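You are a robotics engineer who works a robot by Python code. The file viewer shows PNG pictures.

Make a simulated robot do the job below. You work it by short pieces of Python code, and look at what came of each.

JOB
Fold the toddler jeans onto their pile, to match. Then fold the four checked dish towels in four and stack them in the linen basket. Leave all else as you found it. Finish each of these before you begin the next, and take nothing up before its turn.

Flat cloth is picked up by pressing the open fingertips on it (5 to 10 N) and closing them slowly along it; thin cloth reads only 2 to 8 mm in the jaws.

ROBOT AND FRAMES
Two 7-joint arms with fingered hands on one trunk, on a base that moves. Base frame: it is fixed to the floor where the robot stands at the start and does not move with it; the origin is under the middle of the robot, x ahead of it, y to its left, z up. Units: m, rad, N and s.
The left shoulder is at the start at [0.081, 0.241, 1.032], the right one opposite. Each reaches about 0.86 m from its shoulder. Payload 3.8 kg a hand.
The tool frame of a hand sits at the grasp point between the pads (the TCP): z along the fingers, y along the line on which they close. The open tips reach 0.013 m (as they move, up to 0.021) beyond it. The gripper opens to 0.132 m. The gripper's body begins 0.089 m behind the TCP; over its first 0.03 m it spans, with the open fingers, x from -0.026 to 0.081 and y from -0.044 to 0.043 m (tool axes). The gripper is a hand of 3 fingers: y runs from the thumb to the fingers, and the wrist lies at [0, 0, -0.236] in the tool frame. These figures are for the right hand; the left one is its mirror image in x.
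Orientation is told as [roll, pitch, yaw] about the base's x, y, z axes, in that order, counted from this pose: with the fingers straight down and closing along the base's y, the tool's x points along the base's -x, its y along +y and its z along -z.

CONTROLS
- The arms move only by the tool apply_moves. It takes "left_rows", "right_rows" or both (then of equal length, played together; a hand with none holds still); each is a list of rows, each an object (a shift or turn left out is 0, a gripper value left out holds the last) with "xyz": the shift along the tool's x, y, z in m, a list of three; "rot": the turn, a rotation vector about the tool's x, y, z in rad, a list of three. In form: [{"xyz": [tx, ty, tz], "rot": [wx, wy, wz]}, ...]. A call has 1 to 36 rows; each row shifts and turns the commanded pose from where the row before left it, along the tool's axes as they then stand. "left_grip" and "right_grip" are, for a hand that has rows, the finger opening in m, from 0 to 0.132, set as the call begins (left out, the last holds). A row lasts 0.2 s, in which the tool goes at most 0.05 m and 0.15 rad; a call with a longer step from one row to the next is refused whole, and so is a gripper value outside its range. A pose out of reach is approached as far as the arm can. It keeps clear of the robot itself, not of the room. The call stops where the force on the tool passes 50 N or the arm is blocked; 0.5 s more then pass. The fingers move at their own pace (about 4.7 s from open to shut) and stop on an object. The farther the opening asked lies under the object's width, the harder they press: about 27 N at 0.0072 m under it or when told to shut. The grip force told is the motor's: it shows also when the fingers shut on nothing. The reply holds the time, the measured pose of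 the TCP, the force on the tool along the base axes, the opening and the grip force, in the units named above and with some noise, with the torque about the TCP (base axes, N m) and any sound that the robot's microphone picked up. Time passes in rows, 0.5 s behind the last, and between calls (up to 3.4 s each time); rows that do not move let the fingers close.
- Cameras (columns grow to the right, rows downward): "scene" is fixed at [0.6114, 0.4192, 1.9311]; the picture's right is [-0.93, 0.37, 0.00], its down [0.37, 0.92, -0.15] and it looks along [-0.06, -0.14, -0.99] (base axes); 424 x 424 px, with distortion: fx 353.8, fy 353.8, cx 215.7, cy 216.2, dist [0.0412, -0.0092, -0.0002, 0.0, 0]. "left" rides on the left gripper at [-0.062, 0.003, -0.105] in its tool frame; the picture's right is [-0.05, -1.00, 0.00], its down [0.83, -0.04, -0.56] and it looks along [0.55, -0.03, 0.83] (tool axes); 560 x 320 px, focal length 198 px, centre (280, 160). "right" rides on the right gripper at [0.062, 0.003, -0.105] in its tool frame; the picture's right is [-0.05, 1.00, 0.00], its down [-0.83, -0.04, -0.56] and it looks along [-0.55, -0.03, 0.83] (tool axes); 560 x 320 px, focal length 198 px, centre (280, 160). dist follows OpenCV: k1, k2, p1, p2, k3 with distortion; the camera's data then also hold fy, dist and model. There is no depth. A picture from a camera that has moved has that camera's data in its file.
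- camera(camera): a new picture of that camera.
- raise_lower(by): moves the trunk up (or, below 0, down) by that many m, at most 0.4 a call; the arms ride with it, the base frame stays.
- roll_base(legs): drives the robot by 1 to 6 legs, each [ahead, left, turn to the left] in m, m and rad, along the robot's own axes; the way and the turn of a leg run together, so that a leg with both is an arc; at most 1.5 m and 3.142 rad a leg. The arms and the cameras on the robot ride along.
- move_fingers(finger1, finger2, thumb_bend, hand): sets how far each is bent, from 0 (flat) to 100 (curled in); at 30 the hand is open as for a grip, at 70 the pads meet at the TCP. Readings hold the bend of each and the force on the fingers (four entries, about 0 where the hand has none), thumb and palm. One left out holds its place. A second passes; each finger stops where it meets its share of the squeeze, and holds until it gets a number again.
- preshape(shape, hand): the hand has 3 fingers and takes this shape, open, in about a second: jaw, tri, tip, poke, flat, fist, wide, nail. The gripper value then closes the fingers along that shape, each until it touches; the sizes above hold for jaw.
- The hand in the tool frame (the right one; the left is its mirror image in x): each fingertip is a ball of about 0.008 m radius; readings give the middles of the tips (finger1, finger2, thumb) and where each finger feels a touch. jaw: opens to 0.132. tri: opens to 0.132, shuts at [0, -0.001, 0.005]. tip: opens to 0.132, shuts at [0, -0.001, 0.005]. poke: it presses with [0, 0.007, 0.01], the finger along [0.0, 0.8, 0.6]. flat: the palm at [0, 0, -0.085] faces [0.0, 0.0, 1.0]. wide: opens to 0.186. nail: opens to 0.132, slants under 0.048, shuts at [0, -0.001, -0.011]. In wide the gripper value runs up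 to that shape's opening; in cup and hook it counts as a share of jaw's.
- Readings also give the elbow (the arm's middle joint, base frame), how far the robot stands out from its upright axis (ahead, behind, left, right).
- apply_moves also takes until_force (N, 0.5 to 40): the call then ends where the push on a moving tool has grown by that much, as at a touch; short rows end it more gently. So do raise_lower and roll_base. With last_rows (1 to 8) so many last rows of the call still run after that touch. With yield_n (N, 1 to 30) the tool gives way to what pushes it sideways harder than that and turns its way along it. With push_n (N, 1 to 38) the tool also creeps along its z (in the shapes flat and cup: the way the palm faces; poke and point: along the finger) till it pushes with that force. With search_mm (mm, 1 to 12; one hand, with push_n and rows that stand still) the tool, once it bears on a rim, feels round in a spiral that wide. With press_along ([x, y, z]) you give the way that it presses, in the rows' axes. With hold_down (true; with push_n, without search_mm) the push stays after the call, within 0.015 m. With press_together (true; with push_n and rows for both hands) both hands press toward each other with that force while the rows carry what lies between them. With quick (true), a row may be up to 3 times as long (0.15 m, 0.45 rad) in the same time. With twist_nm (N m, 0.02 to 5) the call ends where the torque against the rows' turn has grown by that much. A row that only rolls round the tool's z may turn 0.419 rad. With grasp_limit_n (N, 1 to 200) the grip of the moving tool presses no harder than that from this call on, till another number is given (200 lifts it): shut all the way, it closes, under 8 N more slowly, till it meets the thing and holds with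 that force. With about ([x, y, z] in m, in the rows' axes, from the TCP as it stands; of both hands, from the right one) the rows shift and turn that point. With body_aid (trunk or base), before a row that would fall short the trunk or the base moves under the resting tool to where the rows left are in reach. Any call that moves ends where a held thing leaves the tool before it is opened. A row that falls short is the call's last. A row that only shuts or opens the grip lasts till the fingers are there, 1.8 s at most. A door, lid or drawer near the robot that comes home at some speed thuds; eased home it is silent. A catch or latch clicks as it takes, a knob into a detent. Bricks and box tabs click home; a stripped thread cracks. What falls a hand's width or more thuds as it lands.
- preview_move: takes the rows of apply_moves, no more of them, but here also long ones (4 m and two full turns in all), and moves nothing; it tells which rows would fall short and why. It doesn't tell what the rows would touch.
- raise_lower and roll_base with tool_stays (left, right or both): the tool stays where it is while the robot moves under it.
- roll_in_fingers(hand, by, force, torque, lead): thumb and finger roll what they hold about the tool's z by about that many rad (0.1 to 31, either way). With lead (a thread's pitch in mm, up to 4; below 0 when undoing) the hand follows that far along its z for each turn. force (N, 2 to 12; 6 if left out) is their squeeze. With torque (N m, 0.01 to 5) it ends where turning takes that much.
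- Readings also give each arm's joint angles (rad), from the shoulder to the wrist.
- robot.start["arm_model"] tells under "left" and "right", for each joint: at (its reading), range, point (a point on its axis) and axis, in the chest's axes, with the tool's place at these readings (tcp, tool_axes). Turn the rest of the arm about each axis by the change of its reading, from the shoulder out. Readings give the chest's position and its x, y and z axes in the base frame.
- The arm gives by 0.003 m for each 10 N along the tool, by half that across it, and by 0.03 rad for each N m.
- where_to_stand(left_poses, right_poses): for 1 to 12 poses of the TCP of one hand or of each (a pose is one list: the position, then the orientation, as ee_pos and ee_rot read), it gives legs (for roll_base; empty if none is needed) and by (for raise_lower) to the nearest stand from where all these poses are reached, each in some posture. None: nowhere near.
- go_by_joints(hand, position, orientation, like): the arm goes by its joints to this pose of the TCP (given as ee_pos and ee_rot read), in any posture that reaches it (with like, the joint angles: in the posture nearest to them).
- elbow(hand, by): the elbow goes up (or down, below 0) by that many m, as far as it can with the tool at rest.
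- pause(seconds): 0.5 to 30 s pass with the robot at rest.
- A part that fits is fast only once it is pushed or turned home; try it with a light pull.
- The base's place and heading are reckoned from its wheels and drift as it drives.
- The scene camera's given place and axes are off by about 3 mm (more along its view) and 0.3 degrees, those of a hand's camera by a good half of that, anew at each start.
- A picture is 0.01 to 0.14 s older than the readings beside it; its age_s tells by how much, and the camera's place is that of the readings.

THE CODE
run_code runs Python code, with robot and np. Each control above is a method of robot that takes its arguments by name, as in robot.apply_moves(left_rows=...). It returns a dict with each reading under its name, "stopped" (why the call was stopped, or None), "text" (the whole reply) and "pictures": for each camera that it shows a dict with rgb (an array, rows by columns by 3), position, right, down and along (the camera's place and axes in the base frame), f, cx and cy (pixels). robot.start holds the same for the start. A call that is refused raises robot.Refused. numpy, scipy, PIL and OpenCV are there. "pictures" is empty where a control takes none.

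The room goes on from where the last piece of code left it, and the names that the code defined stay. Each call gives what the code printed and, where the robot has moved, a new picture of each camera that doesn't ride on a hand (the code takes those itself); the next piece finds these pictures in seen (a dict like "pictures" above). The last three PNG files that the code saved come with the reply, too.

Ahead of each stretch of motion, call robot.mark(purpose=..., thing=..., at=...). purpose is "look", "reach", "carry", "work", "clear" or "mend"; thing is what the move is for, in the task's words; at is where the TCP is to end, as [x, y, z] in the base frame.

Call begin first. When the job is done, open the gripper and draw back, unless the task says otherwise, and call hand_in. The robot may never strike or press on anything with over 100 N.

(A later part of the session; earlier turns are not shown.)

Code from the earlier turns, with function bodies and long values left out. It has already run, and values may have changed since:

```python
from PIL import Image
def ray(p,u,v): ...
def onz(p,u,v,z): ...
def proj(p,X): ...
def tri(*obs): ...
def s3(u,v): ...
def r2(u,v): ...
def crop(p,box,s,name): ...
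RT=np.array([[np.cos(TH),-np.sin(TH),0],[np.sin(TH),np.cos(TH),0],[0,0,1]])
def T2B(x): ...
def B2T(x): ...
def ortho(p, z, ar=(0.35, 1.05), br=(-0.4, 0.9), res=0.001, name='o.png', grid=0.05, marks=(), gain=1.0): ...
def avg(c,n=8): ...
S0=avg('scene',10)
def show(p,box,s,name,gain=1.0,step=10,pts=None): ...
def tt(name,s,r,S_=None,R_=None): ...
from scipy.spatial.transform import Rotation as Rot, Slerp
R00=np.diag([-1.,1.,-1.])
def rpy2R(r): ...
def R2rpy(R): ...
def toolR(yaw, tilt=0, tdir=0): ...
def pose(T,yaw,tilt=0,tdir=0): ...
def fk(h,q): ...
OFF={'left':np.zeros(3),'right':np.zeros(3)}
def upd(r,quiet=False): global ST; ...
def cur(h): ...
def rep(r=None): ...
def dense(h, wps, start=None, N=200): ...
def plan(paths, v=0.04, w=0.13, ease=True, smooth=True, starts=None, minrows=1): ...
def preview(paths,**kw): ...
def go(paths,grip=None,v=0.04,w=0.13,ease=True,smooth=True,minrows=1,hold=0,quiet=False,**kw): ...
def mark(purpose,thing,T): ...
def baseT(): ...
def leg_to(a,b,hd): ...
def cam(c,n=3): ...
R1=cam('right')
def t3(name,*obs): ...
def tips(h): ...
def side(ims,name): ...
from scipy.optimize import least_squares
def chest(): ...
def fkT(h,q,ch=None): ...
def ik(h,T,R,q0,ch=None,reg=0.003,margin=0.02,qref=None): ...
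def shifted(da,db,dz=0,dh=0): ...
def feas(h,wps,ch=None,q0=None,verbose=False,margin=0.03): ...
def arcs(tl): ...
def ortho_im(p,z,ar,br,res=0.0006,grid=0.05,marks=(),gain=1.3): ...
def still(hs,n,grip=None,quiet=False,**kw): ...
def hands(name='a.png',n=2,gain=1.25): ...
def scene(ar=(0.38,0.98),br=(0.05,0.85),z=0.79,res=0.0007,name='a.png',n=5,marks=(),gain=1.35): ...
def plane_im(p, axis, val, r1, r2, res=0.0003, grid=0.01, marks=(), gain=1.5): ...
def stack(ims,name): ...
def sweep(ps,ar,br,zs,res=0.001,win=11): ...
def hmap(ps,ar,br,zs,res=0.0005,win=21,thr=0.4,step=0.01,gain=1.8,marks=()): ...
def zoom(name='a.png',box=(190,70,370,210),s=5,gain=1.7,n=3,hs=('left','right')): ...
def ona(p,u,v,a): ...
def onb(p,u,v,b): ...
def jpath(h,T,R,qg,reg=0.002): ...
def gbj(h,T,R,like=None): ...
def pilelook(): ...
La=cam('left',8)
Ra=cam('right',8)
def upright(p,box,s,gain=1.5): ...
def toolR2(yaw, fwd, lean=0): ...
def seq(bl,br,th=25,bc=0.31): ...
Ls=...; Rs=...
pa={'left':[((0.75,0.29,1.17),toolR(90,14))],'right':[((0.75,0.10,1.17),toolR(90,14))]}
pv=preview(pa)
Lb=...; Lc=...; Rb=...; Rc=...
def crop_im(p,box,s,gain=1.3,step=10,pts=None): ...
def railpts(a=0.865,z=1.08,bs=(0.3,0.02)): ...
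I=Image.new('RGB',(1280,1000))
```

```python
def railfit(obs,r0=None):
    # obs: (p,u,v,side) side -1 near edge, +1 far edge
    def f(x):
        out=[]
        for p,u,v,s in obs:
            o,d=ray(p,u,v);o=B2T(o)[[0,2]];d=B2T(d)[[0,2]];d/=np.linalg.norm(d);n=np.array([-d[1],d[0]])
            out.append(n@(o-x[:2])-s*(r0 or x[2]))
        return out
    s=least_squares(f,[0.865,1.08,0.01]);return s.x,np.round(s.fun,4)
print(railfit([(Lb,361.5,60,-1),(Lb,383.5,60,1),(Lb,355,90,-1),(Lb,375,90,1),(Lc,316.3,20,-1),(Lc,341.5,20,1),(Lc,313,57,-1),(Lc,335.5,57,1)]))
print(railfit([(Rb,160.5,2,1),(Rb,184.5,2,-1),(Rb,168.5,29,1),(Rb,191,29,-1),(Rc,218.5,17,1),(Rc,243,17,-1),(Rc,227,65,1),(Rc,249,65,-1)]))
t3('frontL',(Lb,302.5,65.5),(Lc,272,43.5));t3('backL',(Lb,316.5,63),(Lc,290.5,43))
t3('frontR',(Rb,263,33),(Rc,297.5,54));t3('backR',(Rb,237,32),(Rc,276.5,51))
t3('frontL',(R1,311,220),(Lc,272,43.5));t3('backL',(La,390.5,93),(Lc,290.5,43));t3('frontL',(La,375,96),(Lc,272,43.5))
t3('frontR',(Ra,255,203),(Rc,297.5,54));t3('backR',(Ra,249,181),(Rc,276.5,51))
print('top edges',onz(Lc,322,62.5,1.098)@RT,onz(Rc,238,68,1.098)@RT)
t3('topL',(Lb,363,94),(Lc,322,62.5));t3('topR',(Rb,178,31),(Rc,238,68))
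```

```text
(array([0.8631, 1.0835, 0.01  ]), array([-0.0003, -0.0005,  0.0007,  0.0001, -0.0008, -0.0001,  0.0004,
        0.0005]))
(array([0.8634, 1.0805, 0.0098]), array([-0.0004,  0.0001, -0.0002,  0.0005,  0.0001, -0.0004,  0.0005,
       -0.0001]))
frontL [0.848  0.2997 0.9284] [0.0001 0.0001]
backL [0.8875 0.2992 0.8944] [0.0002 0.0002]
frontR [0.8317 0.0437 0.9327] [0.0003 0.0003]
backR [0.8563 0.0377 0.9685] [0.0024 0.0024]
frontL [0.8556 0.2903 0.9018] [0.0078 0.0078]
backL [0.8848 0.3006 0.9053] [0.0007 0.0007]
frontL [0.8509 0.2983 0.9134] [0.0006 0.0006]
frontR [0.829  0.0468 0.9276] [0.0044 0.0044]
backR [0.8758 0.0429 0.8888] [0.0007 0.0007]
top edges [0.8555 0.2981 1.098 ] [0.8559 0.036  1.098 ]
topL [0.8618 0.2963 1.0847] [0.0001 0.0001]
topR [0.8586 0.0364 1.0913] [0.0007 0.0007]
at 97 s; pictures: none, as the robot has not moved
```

```python
for h in OFF: OFF[h]=np.array([-0.001,-0.002,0])
RL={'left':np.array([0.8631,1.083]),'right':np.array([0.8634,1.081])}
def railpose(h,b,th,back=0.0,off=0.0):
    t=np.radians(th);z=np.array([np.sin(t),-np.cos(t)]);f=np.array([np.cos(t),np.sin(t)])
    p=RL[h]-(0.005+back)*z+off*f;return ((p[0],b,p[1]),toolR(90,th))
BB={'left':0.251,'right':0.059}
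pa={h:[railpose(h,BB[h],12,0.04,0.006),railpose(h,BB[h],12,0.018,0.008),railpose(h,BB[h],12,0.0,0.008)] for h in BB}
pv=preview(pa,v=0.02)
if 'every row' in pv['text']:
    mark('reach','green checked dish towel',pa['right'][-1][0])
    r=go({h:pa[h][:2] for h in pa},v=0.02)
    Ld,Rd=zoom('a.png',box=(180,0,380,220),s=3,gain=1.2)
    ims=[crop_im(p,(180,0,380,220),3,1.2,pts=[(RL[h][0],b,RL[h][1]) for b in (BB[h],BB[h]+0.05*(1 if h=='left' else -1))]) for p,h in ((Ld,'left'),(Rd,'right'))];side(ims,'a.png')
```

```text
8 rows: left hand would fall short: row 4 (row 4: the arm is stretched; short by 0.004 m and 0.0 rad; another posture of the arm reaches the last pose; with body_aid the robot looks for a place from which the rows are in reach)
left fingertips at the last pose, as now bent (base frame): [[0.71, 0.525, 1.078], [0.717, 0.502, 1.078], [0.771, 0.533, 1.092]]
right fingertips at the last pose, as now bent (base frame): [[0.78, 0.32, 1.076], [0.772, 0.342, 1.076], [0.834, 0.351, 1.09]]
at 97 s; pictures: scene
```

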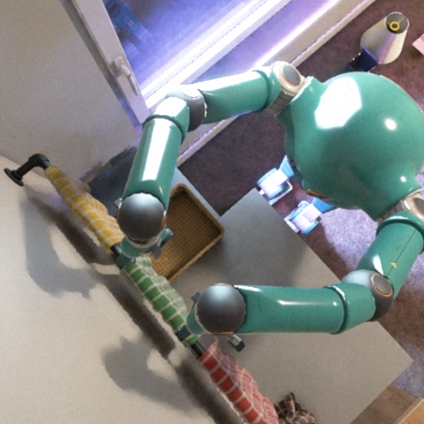

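```python
TH_=16
pa={h:[railpose(h,BB[h],TH_,0.04,0.004),railpose(h,BB[h],TH_,0.019,0.007),railpose(h,BB[h],TH_,0.0,0.008)] for h in BB}
pv=preview(pa,v=0.02)
def raillook(name='a.png'):
    ps=[cam(h,3) for h in ('left','right')]
    ims=[crop_im(p,(190,0,370,220),4,1.2,pts=[(RL[h][0],b,RL[h][1]) for b in (BB[h],BB[h]+0.045*(1 if h=='left' else -1))]) for p,h in zip(ps,('left','right'))];side(ims,name);return ps
if 'every row' in pv['text']:
    mark('reach','green checked dish towel',pa['right'][-1][0])
    r=go({h:pa[h][:2] for h in pa},v=0.02)
    Ld,Rd=raillook();print(tips('left'),tips('right'))
```

```text
7 rows: every row is in reach
left fingertips at the last pose, as now bent (base frame): [[0.711, 0.525, 1.077], [0.718, 0.502, 1.077], [0.771, 0.533, 1.095]]
right fingertips at the last pose, as now bent (base frame): [[0.781, 0.32, 1.074], [0.773, 0.342, 1.074], [0.834, 0.351, 1.093]]
t 99.4 stopped: None base [0.1225, 0.2338, 0.329]
  left [0.863  0.2512 1.1079] z [ 0.27 -0.   -0.96] y [-0.96  0.   -0.27] F [0.2 0.  0.5] gap 0.0464 gf 0.1 q [ 2.61  0.6  -1.59  0.65 -1.28  1.69  0.6 ] elb [0.56 0.4  1.22]
  right [0.8634 0.0587 1.1057] z [ 0.27  0.   -0.96] y [-0.96 -0.   -0.27] F [-0.1 -0.3 -0.2] gap 0.0471 gf 0.0 q [ 2.5   0.74 -1.31  0.79  1.63 -1.78 -2.53] elb [ 0.57 -0.08  1.2 ]
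[[0.8361 0.2637 1.0948]
 [0.8347 0.2394 1.0946]
 [0.8947 0.2512 1.1131]] [[0.8347 0.0471 1.0928]
 [0.8348 0.0702 1.0922]
 [0.8956 0.0585 1.1101]]
at 99 s; pictures: scene, a.png
```

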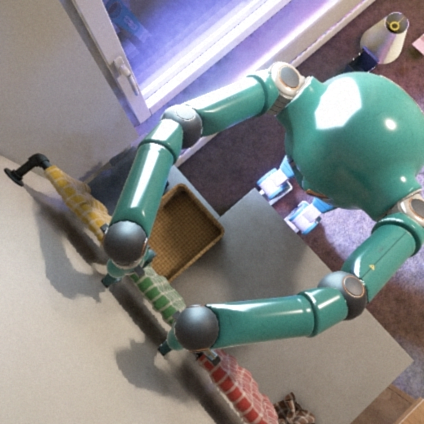

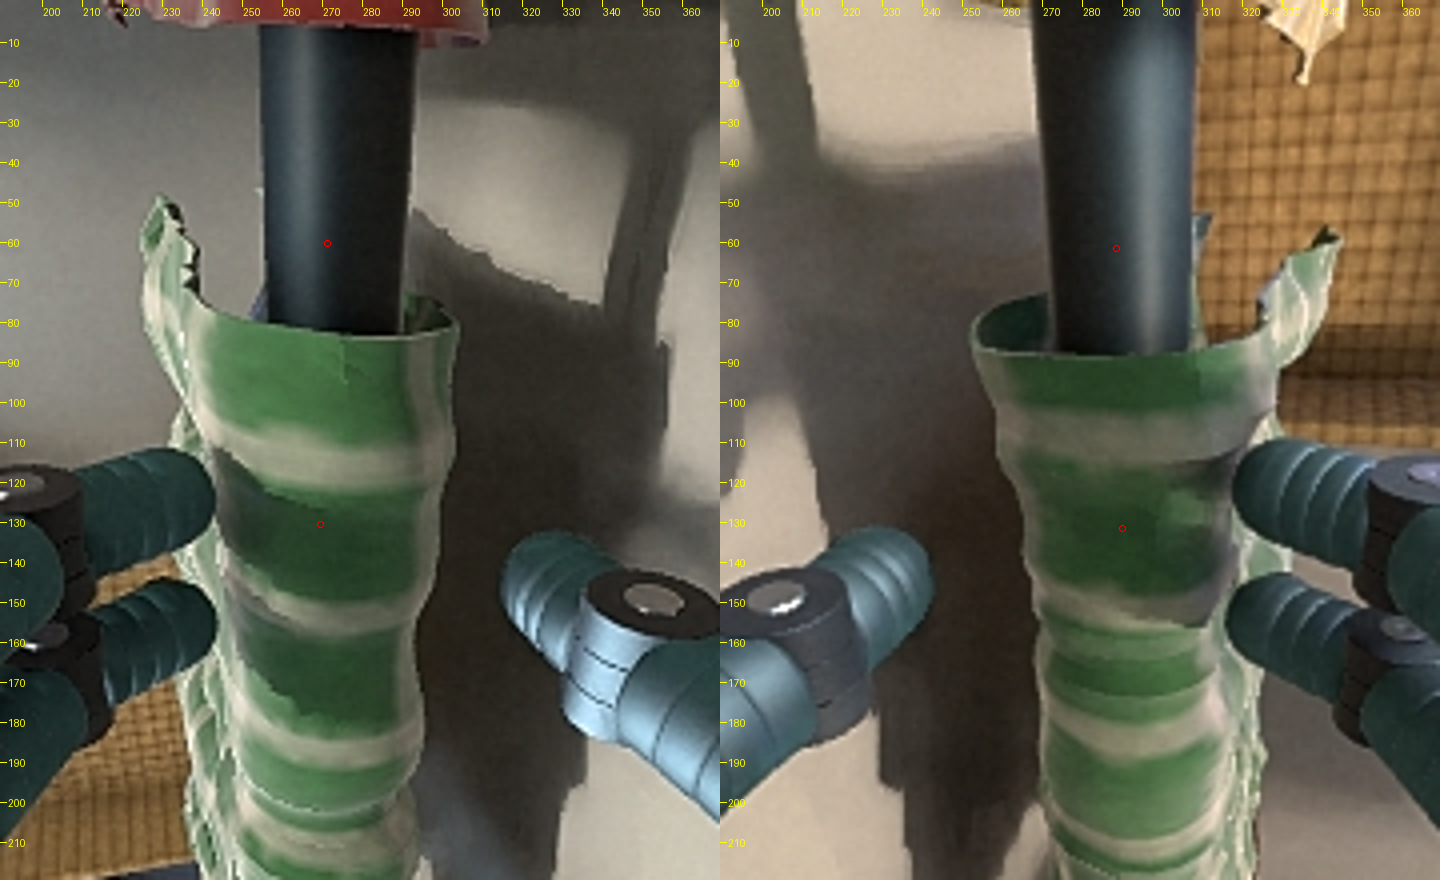

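```python
pa={h:[railpose(h,BB[h],TH_,0.012,0.0095),railpose(h,BB[h],TH_,0.0,0.0105)] for h in BB}
r=go(pa,v=0.006)
Le,Re=raillook();print(tips('left'),tips('right'))
```

```text
t 100.9 stopped: None base [0.1225, 0.2338, 0.329]
  left [0.8719 0.2501 1.0905] z [ 0.27 -0.   -0.96] y [-0.96  0.   -0.27] F [0.3 0.1 0.4] gap 0.0464 gf 0.1 q [ 2.58  0.6  -1.6   0.65 -1.29  1.66  0.6 ] elb [0.57 0.4  1.21]
  right [0.8717 0.0581 1.0889] z [ 0.28 -0.   -0.96] y [-0.96  0.   -0.28] F [-0.7  0.1  0.2] gap 0.0475 gf 0.0 q [ 2.47  0.74 -1.32  0.81  1.61 -1.75 -2.52] elb [ 0.58 -0.09  1.19]
[[0.845  0.2627 1.0774]
 [0.8436 0.2384 1.0771]
 [0.9036 0.2501 1.0957]] [[0.843  0.0468 1.0759]
 [0.8433 0.0699 1.0751]
 [0.9038 0.0577 1.0935]]
at 102 s; pictures: scene, a.png
```

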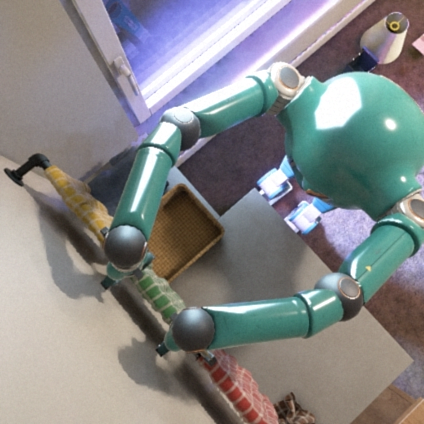

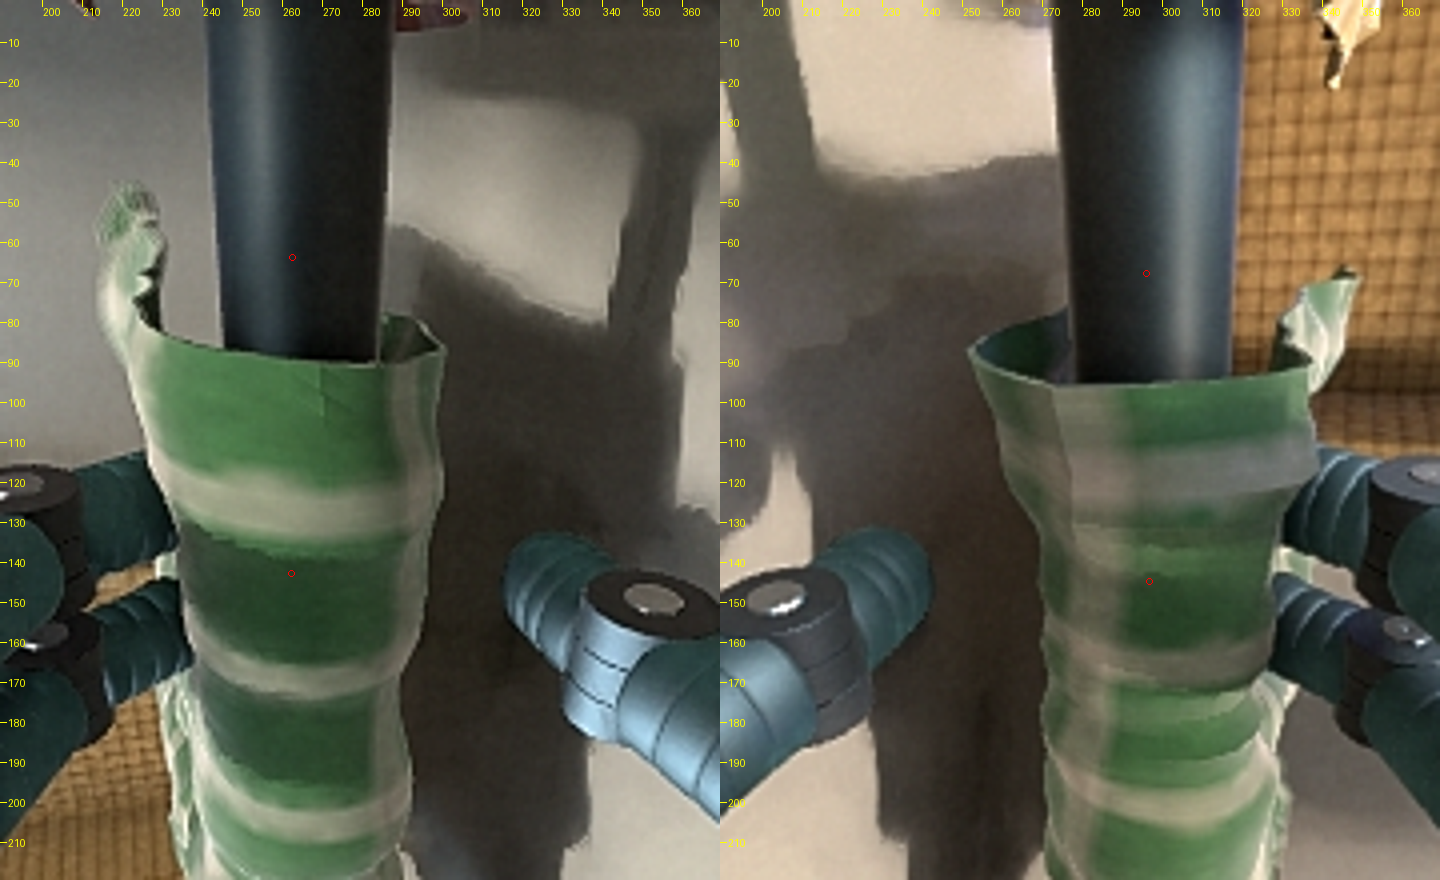

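```python
r=go({'left':[railpose('left',BB['left'],TH_,-0.002,0.0122),railpose('left',BB['left'],TH_,-0.008,0.0135)]},v=0.004)
Le,Re=raillook();print(tips('left'),tips('right'))
```

```text
t 102.8 stopped: None base [0.1225, 0.2338, 0.329]
  left [0.8764 0.2517 1.084 ] z [ 0.28  0.   -0.96] y [-0.96  0.   -0.28] F [0.  0.3 0.1] gap 0.0467 gf 0.0 q [ 2.57  0.59 -1.6   0.65 -1.3   1.65  0.6 ] elb [0.57 0.4  1.21]
  right [0.8716 0.0582 1.089 ] z [ 0.28 -0.   -0.96] y [-0.96  0.   -0.28] F [-0.6 -0.1  0. ] gap 0.0475 gf 0.1 q [ 2.47  0.74 -1.32  0.81  1.61 -1.75 -2.52] elb [ 0.58 -0.09  1.19]
[[0.8482 0.2644 1.0707]
 [0.8481 0.24   1.0704]
 [0.9081 0.2516 1.0894]] [[0.8429 0.0468 1.076 ]
 [0.8432 0.0699 1.0753]
 [0.9037 0.0577 1.0935]]
at 103 s; pictures: scene, a.png
```

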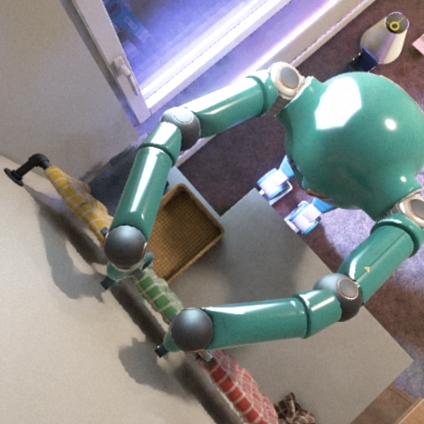

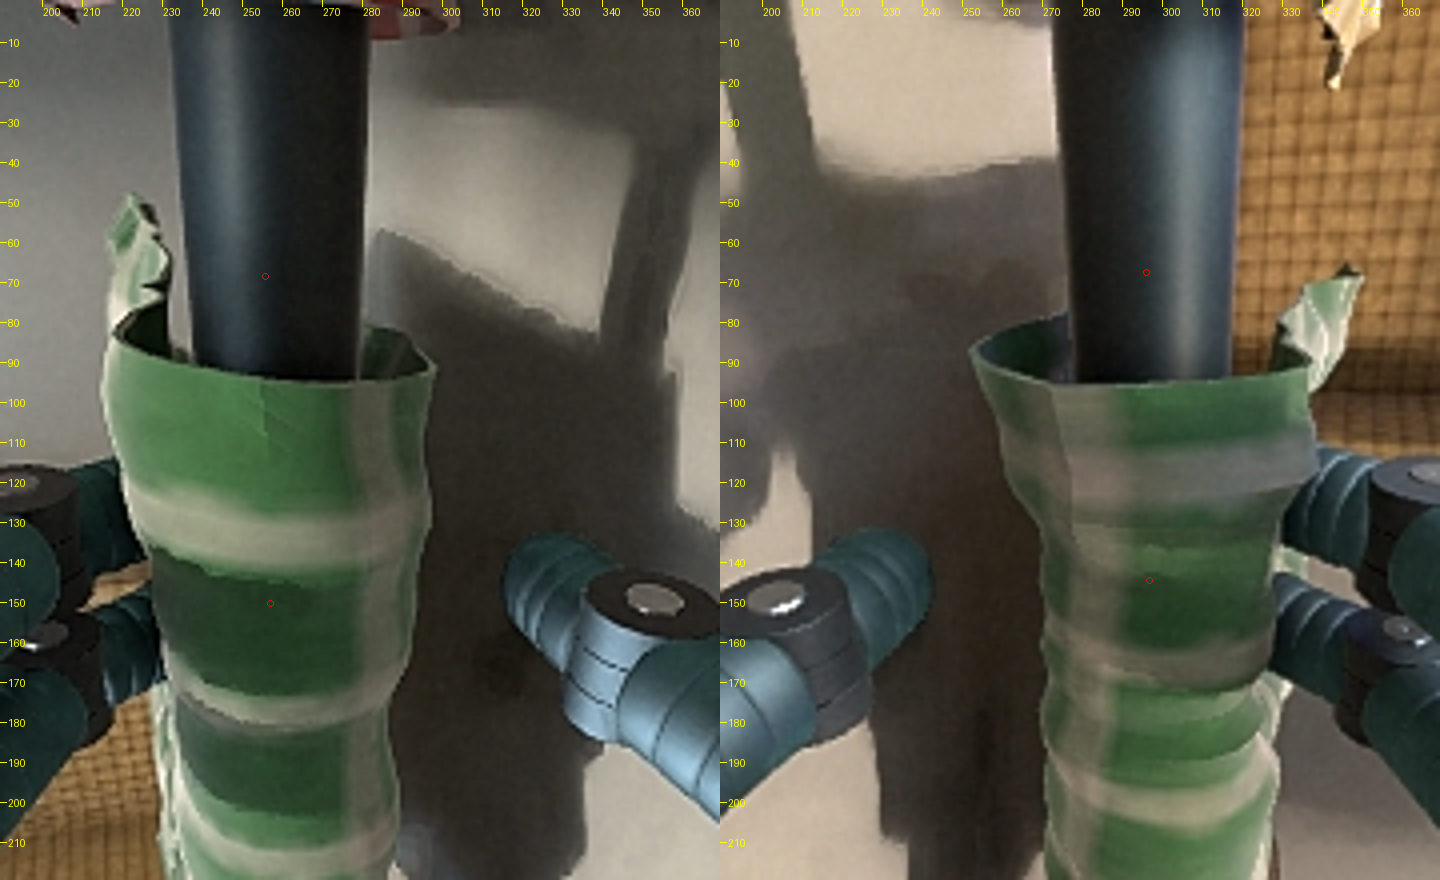

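```python
mark('work','green checked dish towel',railpose('right',BB['right'],TH_,0,0)[0])
pa={'left':[railpose('left',BB['left'],TH_,-0.005,0.002)],'right':[railpose('right',BB['right'],TH_,-0.001,0.0)]}
r=go(pa,v=0.003,ease=False,grip={'left':0.0,'right':0.0},grasp_limit_n=8,hold=3)
Le,Re=raillook();print(tips('left'),tips('right'))
```

```text
t 105.1 stopped: None base [0.1225, 0.2338, 0.329]
  left [0.8644 0.2507 1.085 ] z [ 0.27 -0.   -0.96] y [-0.96  0.   -0.27] F [-2.9  0.8  0.1] gap 0.0151 gf 6.6 q [ 2.58  0.64 -1.59  0.76 -1.29  1.64  0.66] elb [0.57 0.41 1.21]
  right [0.862  0.059  1.0856] z [ 0.27 -0.   -0.96] y [-0.96 -0.   -0.27] F [-2.6 -0.7  1. ] gap 0.0148 gf 8.0 q [ 2.48  0.78 -1.36  0.89  1.66 -1.73 -2.48] elb [ 0.57 -0.1   1.2 ]
[[0.849  0.2622 1.0736]
 [0.8492 0.2395 1.0737]
 [0.8846 0.2508 1.086 ]] [[0.846  0.0468 1.0743]
 [0.846  0.0709 1.0741]
 [0.882  0.0584 1.0859]]
at 106 s; pictures: scene, a.png
```

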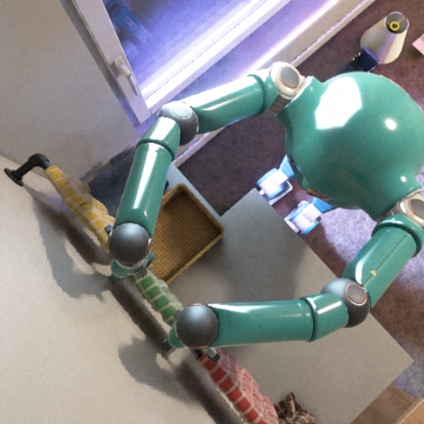

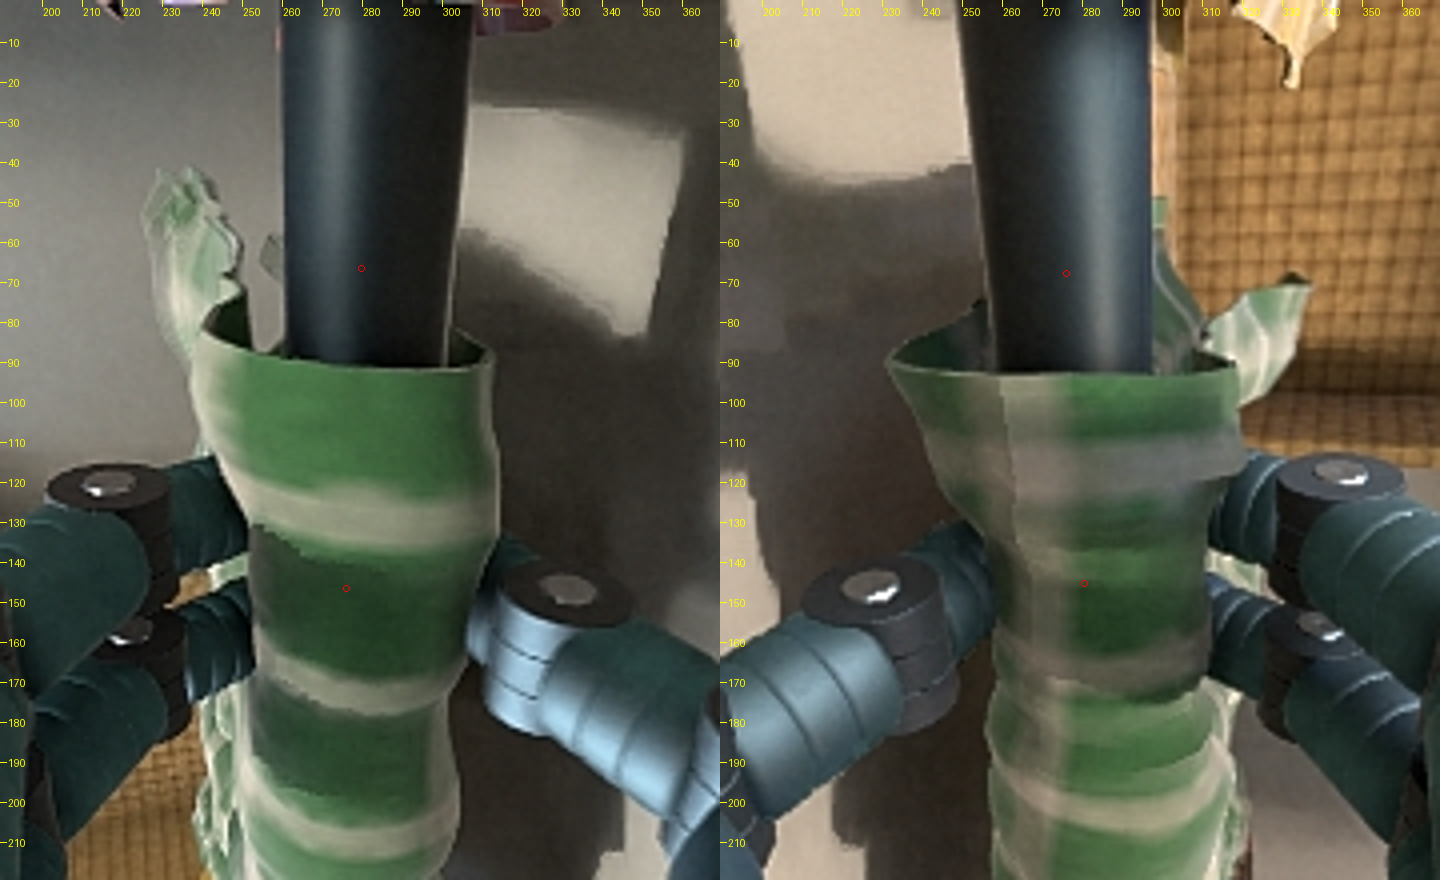

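```python
RL['left']=np.array([0.8665,1.081]);RL['right']=np.array([0.864,1.081])
def nearpose(h,b,th,phi,rho,opening):
    t=np.radians(th);z=np.array([np.sin(t),-np.cos(t)]);f=np.array([np.cos(t),np.sin(t)]);ph=np.radians(phi)
    p=RL[h]+rho*np.array([-np.sin(ph),np.cos(ph)])-0.005*z+(opening/2+0.008)*f;return ((p[0],b,p[1]),toolR(90,th))
mark('mend','green checked dish towel',railpose('left',BB['left'],TH_,0,0)[0])
r=still(['left'],3,grip={'left':0.04},quiet=True)
r=go({'left':[nearpose('left',BB['left'],TH_,74,0.028,0.04),nearpose('left',BB['left'],TH_,78,0.0208,0.04),nearpose('left',BB['left'],TH_,92,0.0203,0.04),nearpose('left',BB['left'],TH_,106,0.0203,0.04)]},v=0.004,ease=False,smooth=False)
Le,Re=raillook();print(tips('left'),tips('right'))
```

```text
t 109.4 stopped: None base [0.1225, 0.2338, 0.329]
  left [0.8722 0.2512 1.0874] z [ 0.28 -0.   -0.96] y [-0.96 -0.01 -0.28] F [0.2 0.3 0.4] gap 0.041 gf 0.0 q [ 2.58  0.61 -1.59  0.68 -1.29  1.65  0.62] elb [0.57 0.4  1.21]
  right [0.862  0.059  1.0853] z [ 0.27 -0.   -0.96] y [-0.96 -0.   -0.27] F [-2.6 -0.8  1.4] gap 0.015 gf 7.9 q [ 2.48  0.78 -1.36  0.89  1.66 -1.73 -2.48] elb [ 0.57 -0.1   1.2 ]
[[0.8469 0.2634 1.0749]
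 [0.8466 0.2391 1.0755]
 [0.9013 0.2516 1.0913]] [[0.846  0.0468 1.0741]
 [0.8446 0.0713 1.0741]
 [0.8804 0.0586 1.0859]]
at 110 s; pictures: scene, a.png
```

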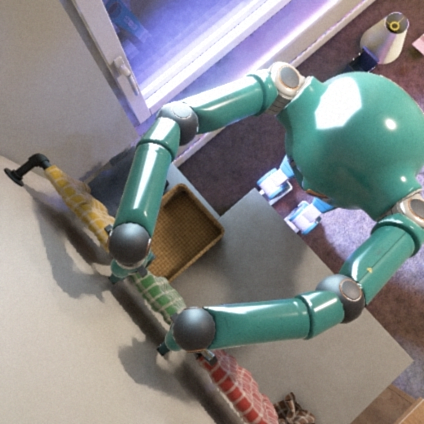

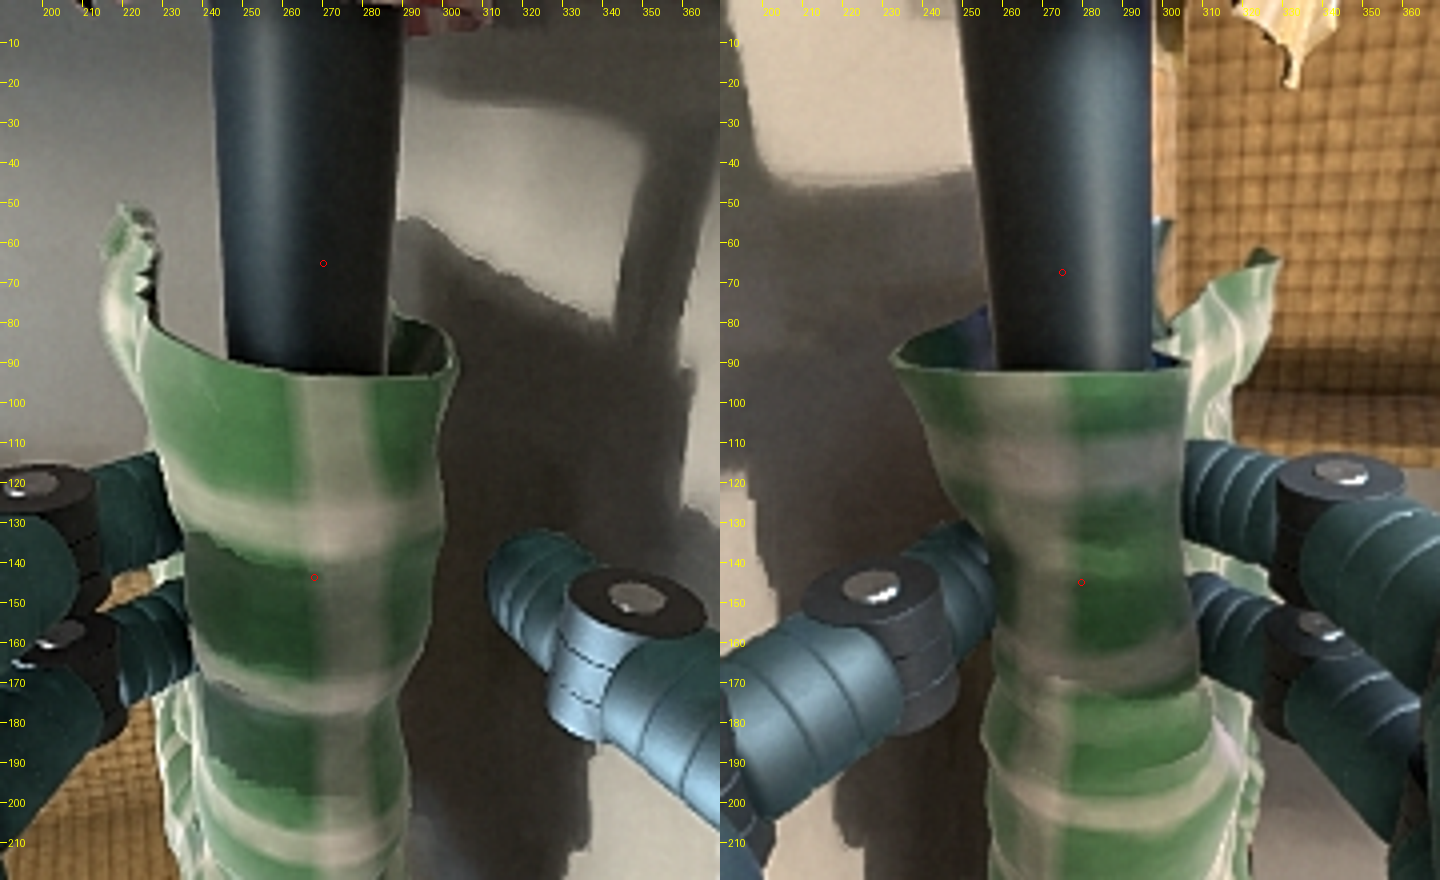

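```python
mark('work','green checked dish towel',railpose('right',BB['right'],TH_,0.03,-0.002)[0])
r=go({'left':[(None,None),railpose('left',BB['left'],TH_,0.0,-0.002)]},v=0.002,ease=False,grip={'left':0.0},grasp_limit_n=8,hold=2,quiet=True)
Le,Re=raillook('b.png')
pa={h:[railpose(h,BB[h],TH_,0.012,-0.002),railpose(h,BB[h],TH_,0.0175,-0.002),railpose(h,BB[h],TH_,0.021,-0.002)] for h in BB}
r=go(pa,v=0.0025,ease=False,grip={'left':0.0,'right':0.0},grasp_limit_n=12,hold=3)
Le,Re=raillook();print(tips('left'),tips('right'))
```

```text
t 114.9 stopped: None base [0.1225, 0.2338, 0.329]
  left [0.8579 0.2511 1.1076] z [ 0.28 -0.   -0.96] y [-0.96 -0.   -0.28] F [-1.9  0.1  1.7] gap 0.0046 gf 11.8 q [ 2.61  0.63 -1.58  0.71 -1.28  1.69  0.64] elb [0.56 0.41 1.22]
  right [0.855  0.0593 1.1045] z [ 0.28  0.   -0.96] y [-0.96 -0.   -0.28] F [ 0.1 -0.3 -0.1] gap 0.0062 gf 11.9 q [ 2.51  0.78 -1.34  0.87  1.66 -1.76 -2.48] elb [ 0.57 -0.09  1.21]
[[0.8522 0.2625 1.1026]
 [0.8547 0.239  1.1024]
 [0.8651 0.2511 1.1077]] [[0.8488 0.0471 1.0981]
 [0.848  0.0713 1.0985]
 [0.862  0.0597 1.1055]]
at 116 s; pictures: scene, b.png, a.png
```

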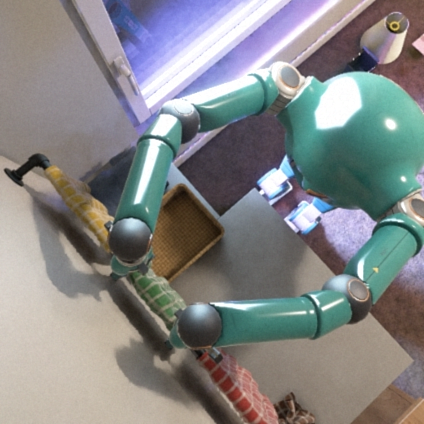

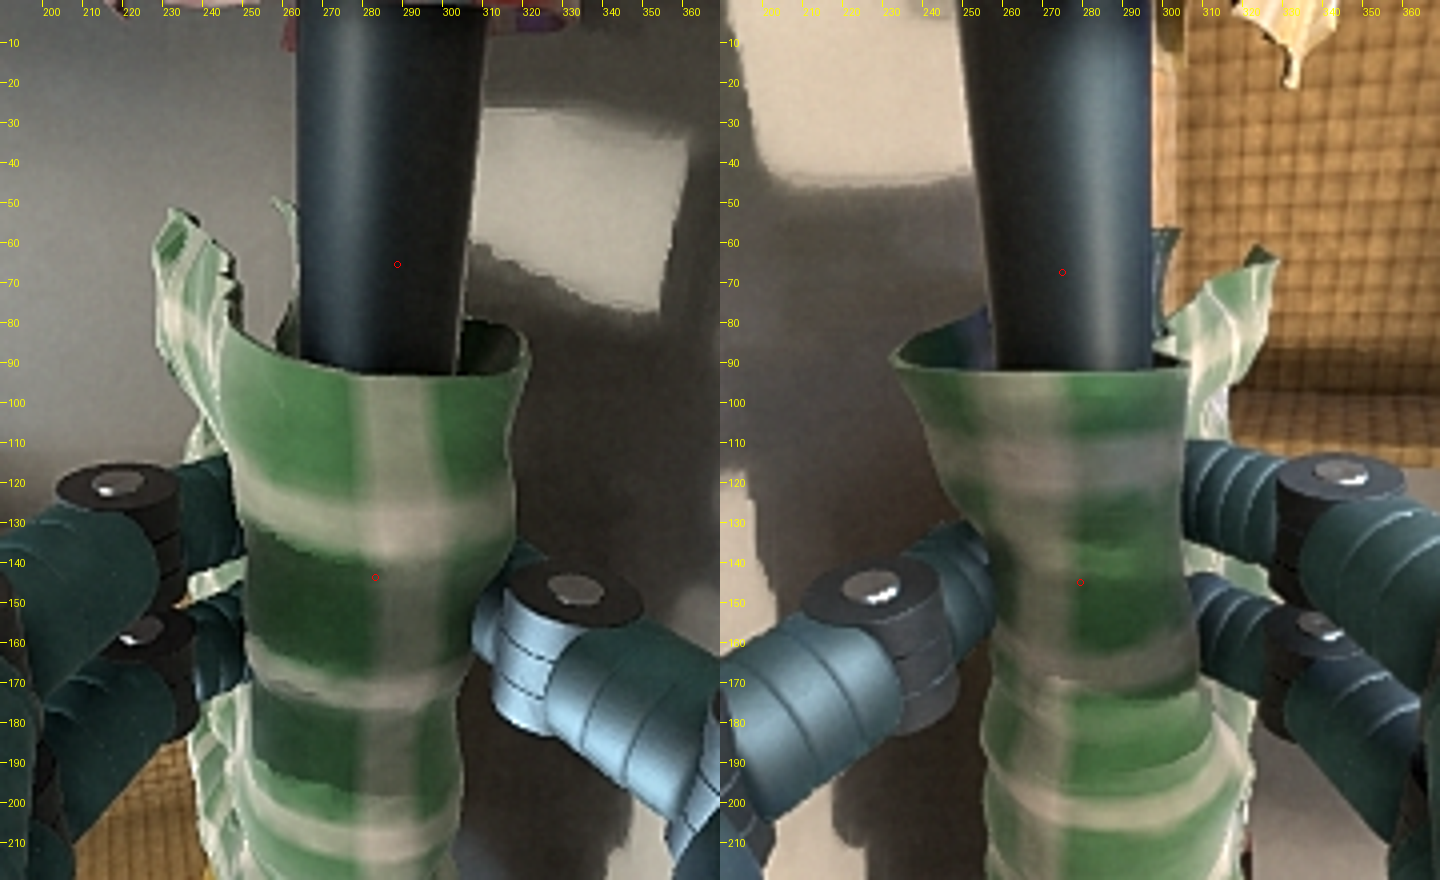

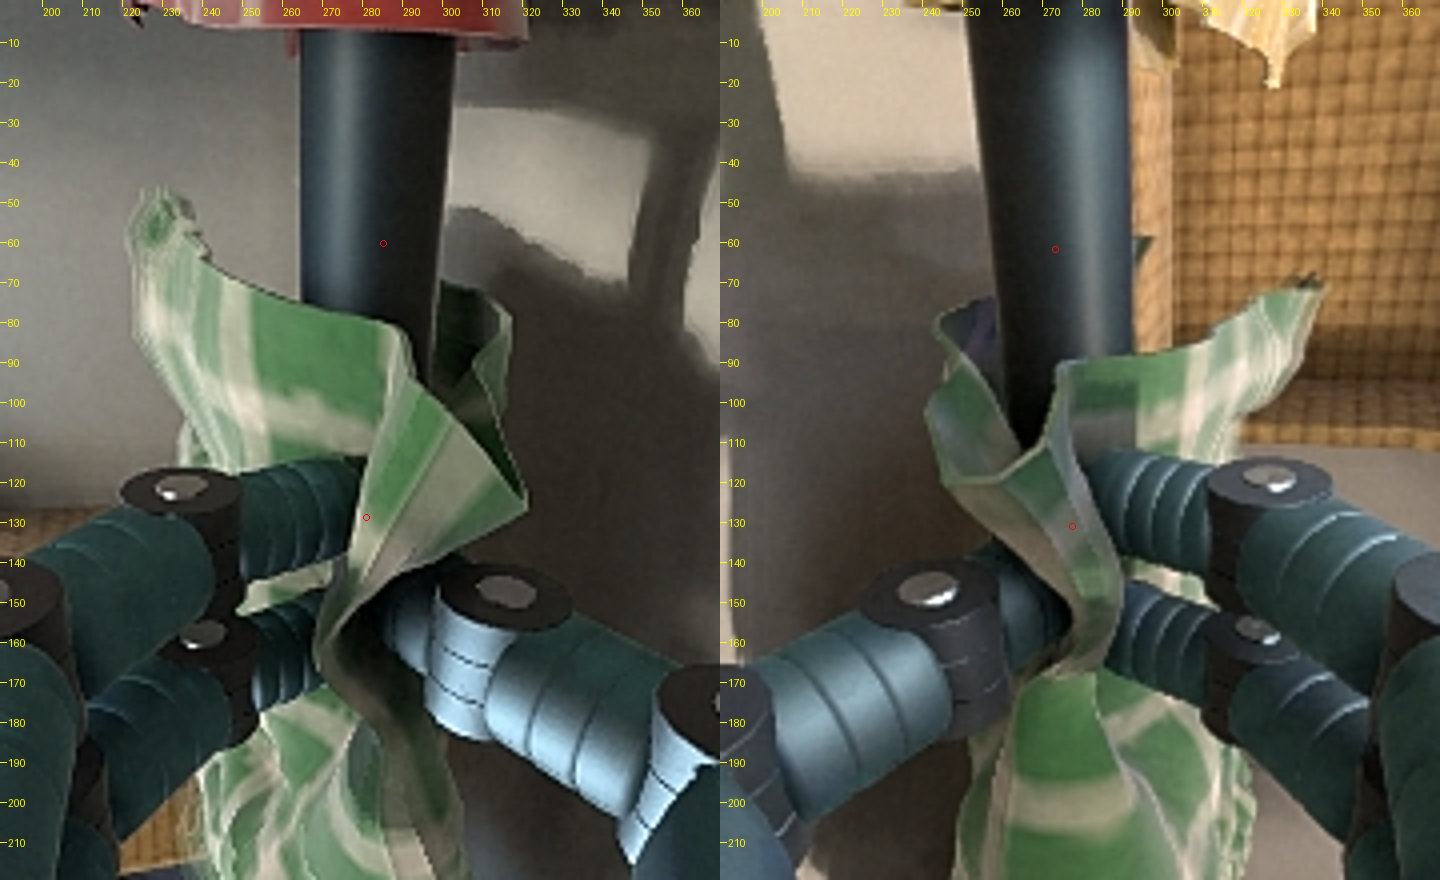

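```python
def two(wps,half=0.0965,yaw=90):
    return {'left':[((a,b+half,z),toolR(yaw,t)) for a,b,z,t in wps],'right':[((a,b-half,z),toolR(yaw,t)) for a,b,z,t in wps]}
bc=0.155
pa=two([(0.838,bc,1.128,18),(0.75,bc,1.16,22),(0.665,bc+0.03,1.15,22),(0.68,0.27,1.09,20),(0.745,0.30,1.01,20)])
pv=preview(pa,v=0.028)
if 'every row' in pv['text']:
    mark('carry','green checked dish towel',(0.745,0.204,1.01))
    r=go(pa,v=0.028,grip={'left':0.0,'right':0.0},grasp_limit_n=15,hold=3)
    La,Ra=hands('b.png',n=2,gain=1.1);S4=scene(ar=(0.5,0.95),br=(0.05,0.6),z=0.85,res=0.0006)
```

```text
17 rows: every row is in reach
left fingertips at the last pose, as now bent (base frame): [[0.567, 0.629, 1.002], [0.577, 0.607, 1.003], [0.583, 0.622, 1.009]]
right fingertips at the last pose, as now bent (base frame): [[0.637, 0.424, 1.004], [0.63, 0.447, 1.004], [0.646, 0.44, 1.012]]
t 121.3 stopped: None base [0.1225, 0.2338, 0.329]
  left [0.7448 0.3963 1.0087] z [ 0.35  0.01 -0.94] y [-0.94 -0.   -0.35] F [0.  0.1 0.3] gap 0.0023 gf 15.1 q [ 2.5   1.39 -1.56  1.87 -1.41  1.48  1.01] elb [0.48 0.63 1.19]
  right [0.746  0.2031 1.0111] z [ 0.34  0.   -0.94] y [-0.94  0.   -0.34] F [-0.1  0.1 -0.2] gap 0.0047 gf 14.1 q [ 2.46  0.71 -1.36  1.51  1.64 -1.6  -1.8 ] elb [ 0.58 -0.08  1.19]
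at 122 s; pictures: scene, b.png, a.png
```

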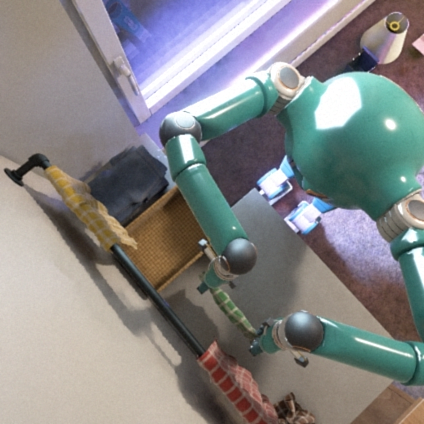

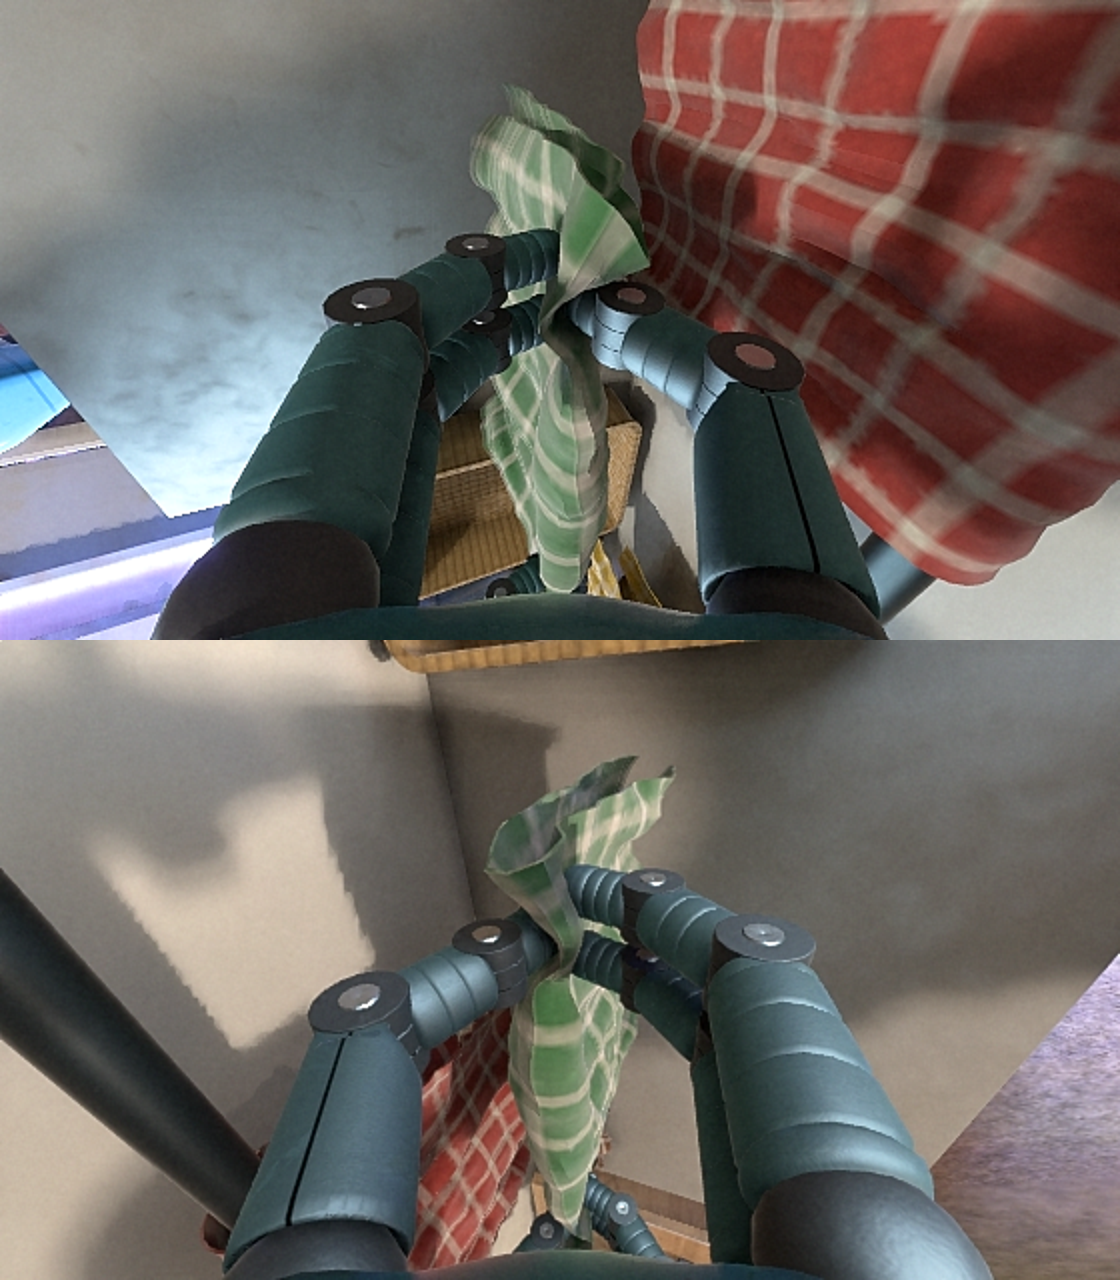

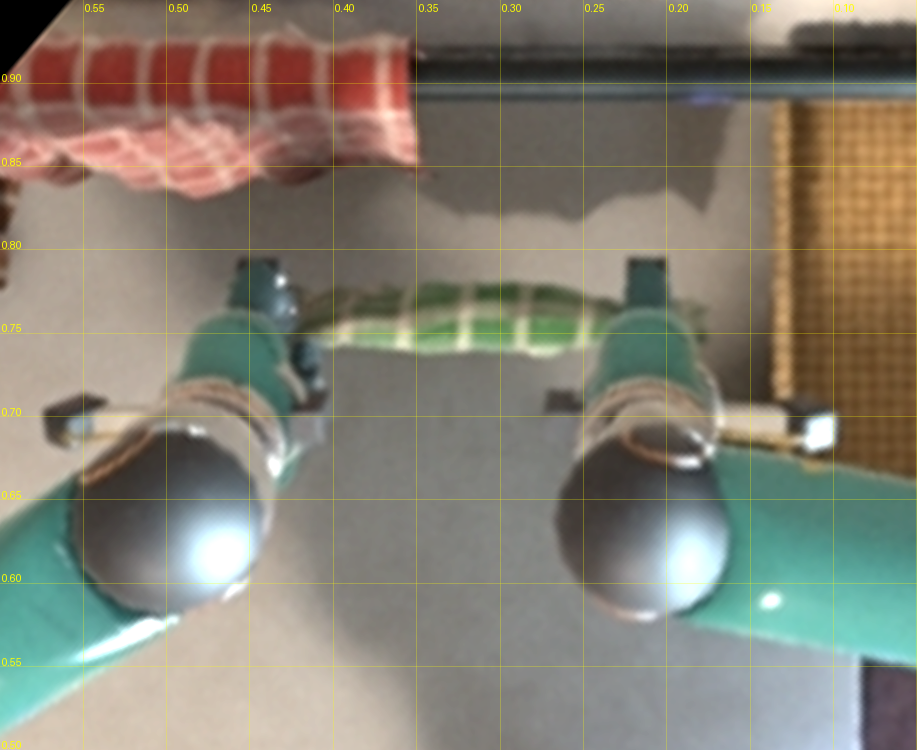

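```python
pa=two([(0.758,0.30,0.975,20),(0.742,0.30,0.948,20),(0.675,0.30,0.88,18),(0.612,0.30,0.822,15),(0.592,0.30,0.806,14)])
pv=preview(pa,v=0.022)
if 'every row' in pv['text']:
    mark('carry','green checked dish towel',(0.592,0.204,0.806))
    r=go(pa,v=0.022)
    La,Ra=hands('b.png',n=2,gain=1.1);S4=scene(ar=(0.5,0.95),br=(0.05,0.6),z=0.785,res=0.0006)
```

```text
15 rows: every row is in reach
left fingertips at the last pose, as now bent (base frame): [[0.422, 0.58, 0.801], [0.432, 0.558, 0.801], [0.437, 0.573, 0.806]]
right fingertips at the last pose, as now bent (base frame): [[0.492, 0.374, 0.799], [0.483, 0.396, 0.799], [0.501, 0.39, 0.805]]
t 125.8 stopped: None base [0.1225, 0.2338, 0.329]
  left [0.5917 0.3976 0.8059] z [ 0.23 -0.   -0.97] y [-0.97  0.01 -0.23] F [ 0.4 -0.4  0.2] gap 0.0023 gf 14.8 q [ 2.17  1.53 -1.72  2.51 -1.8   1.22  1.49] elb [0.46 0.67 1.13]
  right [0.5915 0.2035 0.8052] z [ 0.24 -0.   -0.97] y [-0.97  0.   -0.24] F [0.2 0.  0. ] gap 0.0047 gf 15.6 q [ 2.2   0.65 -1.52  2.11  1.4  -1.43 -1.18] elb [ 0.61 -0.08  1.1 ]
at 126 s; pictures: scene, b.png, a.png
```

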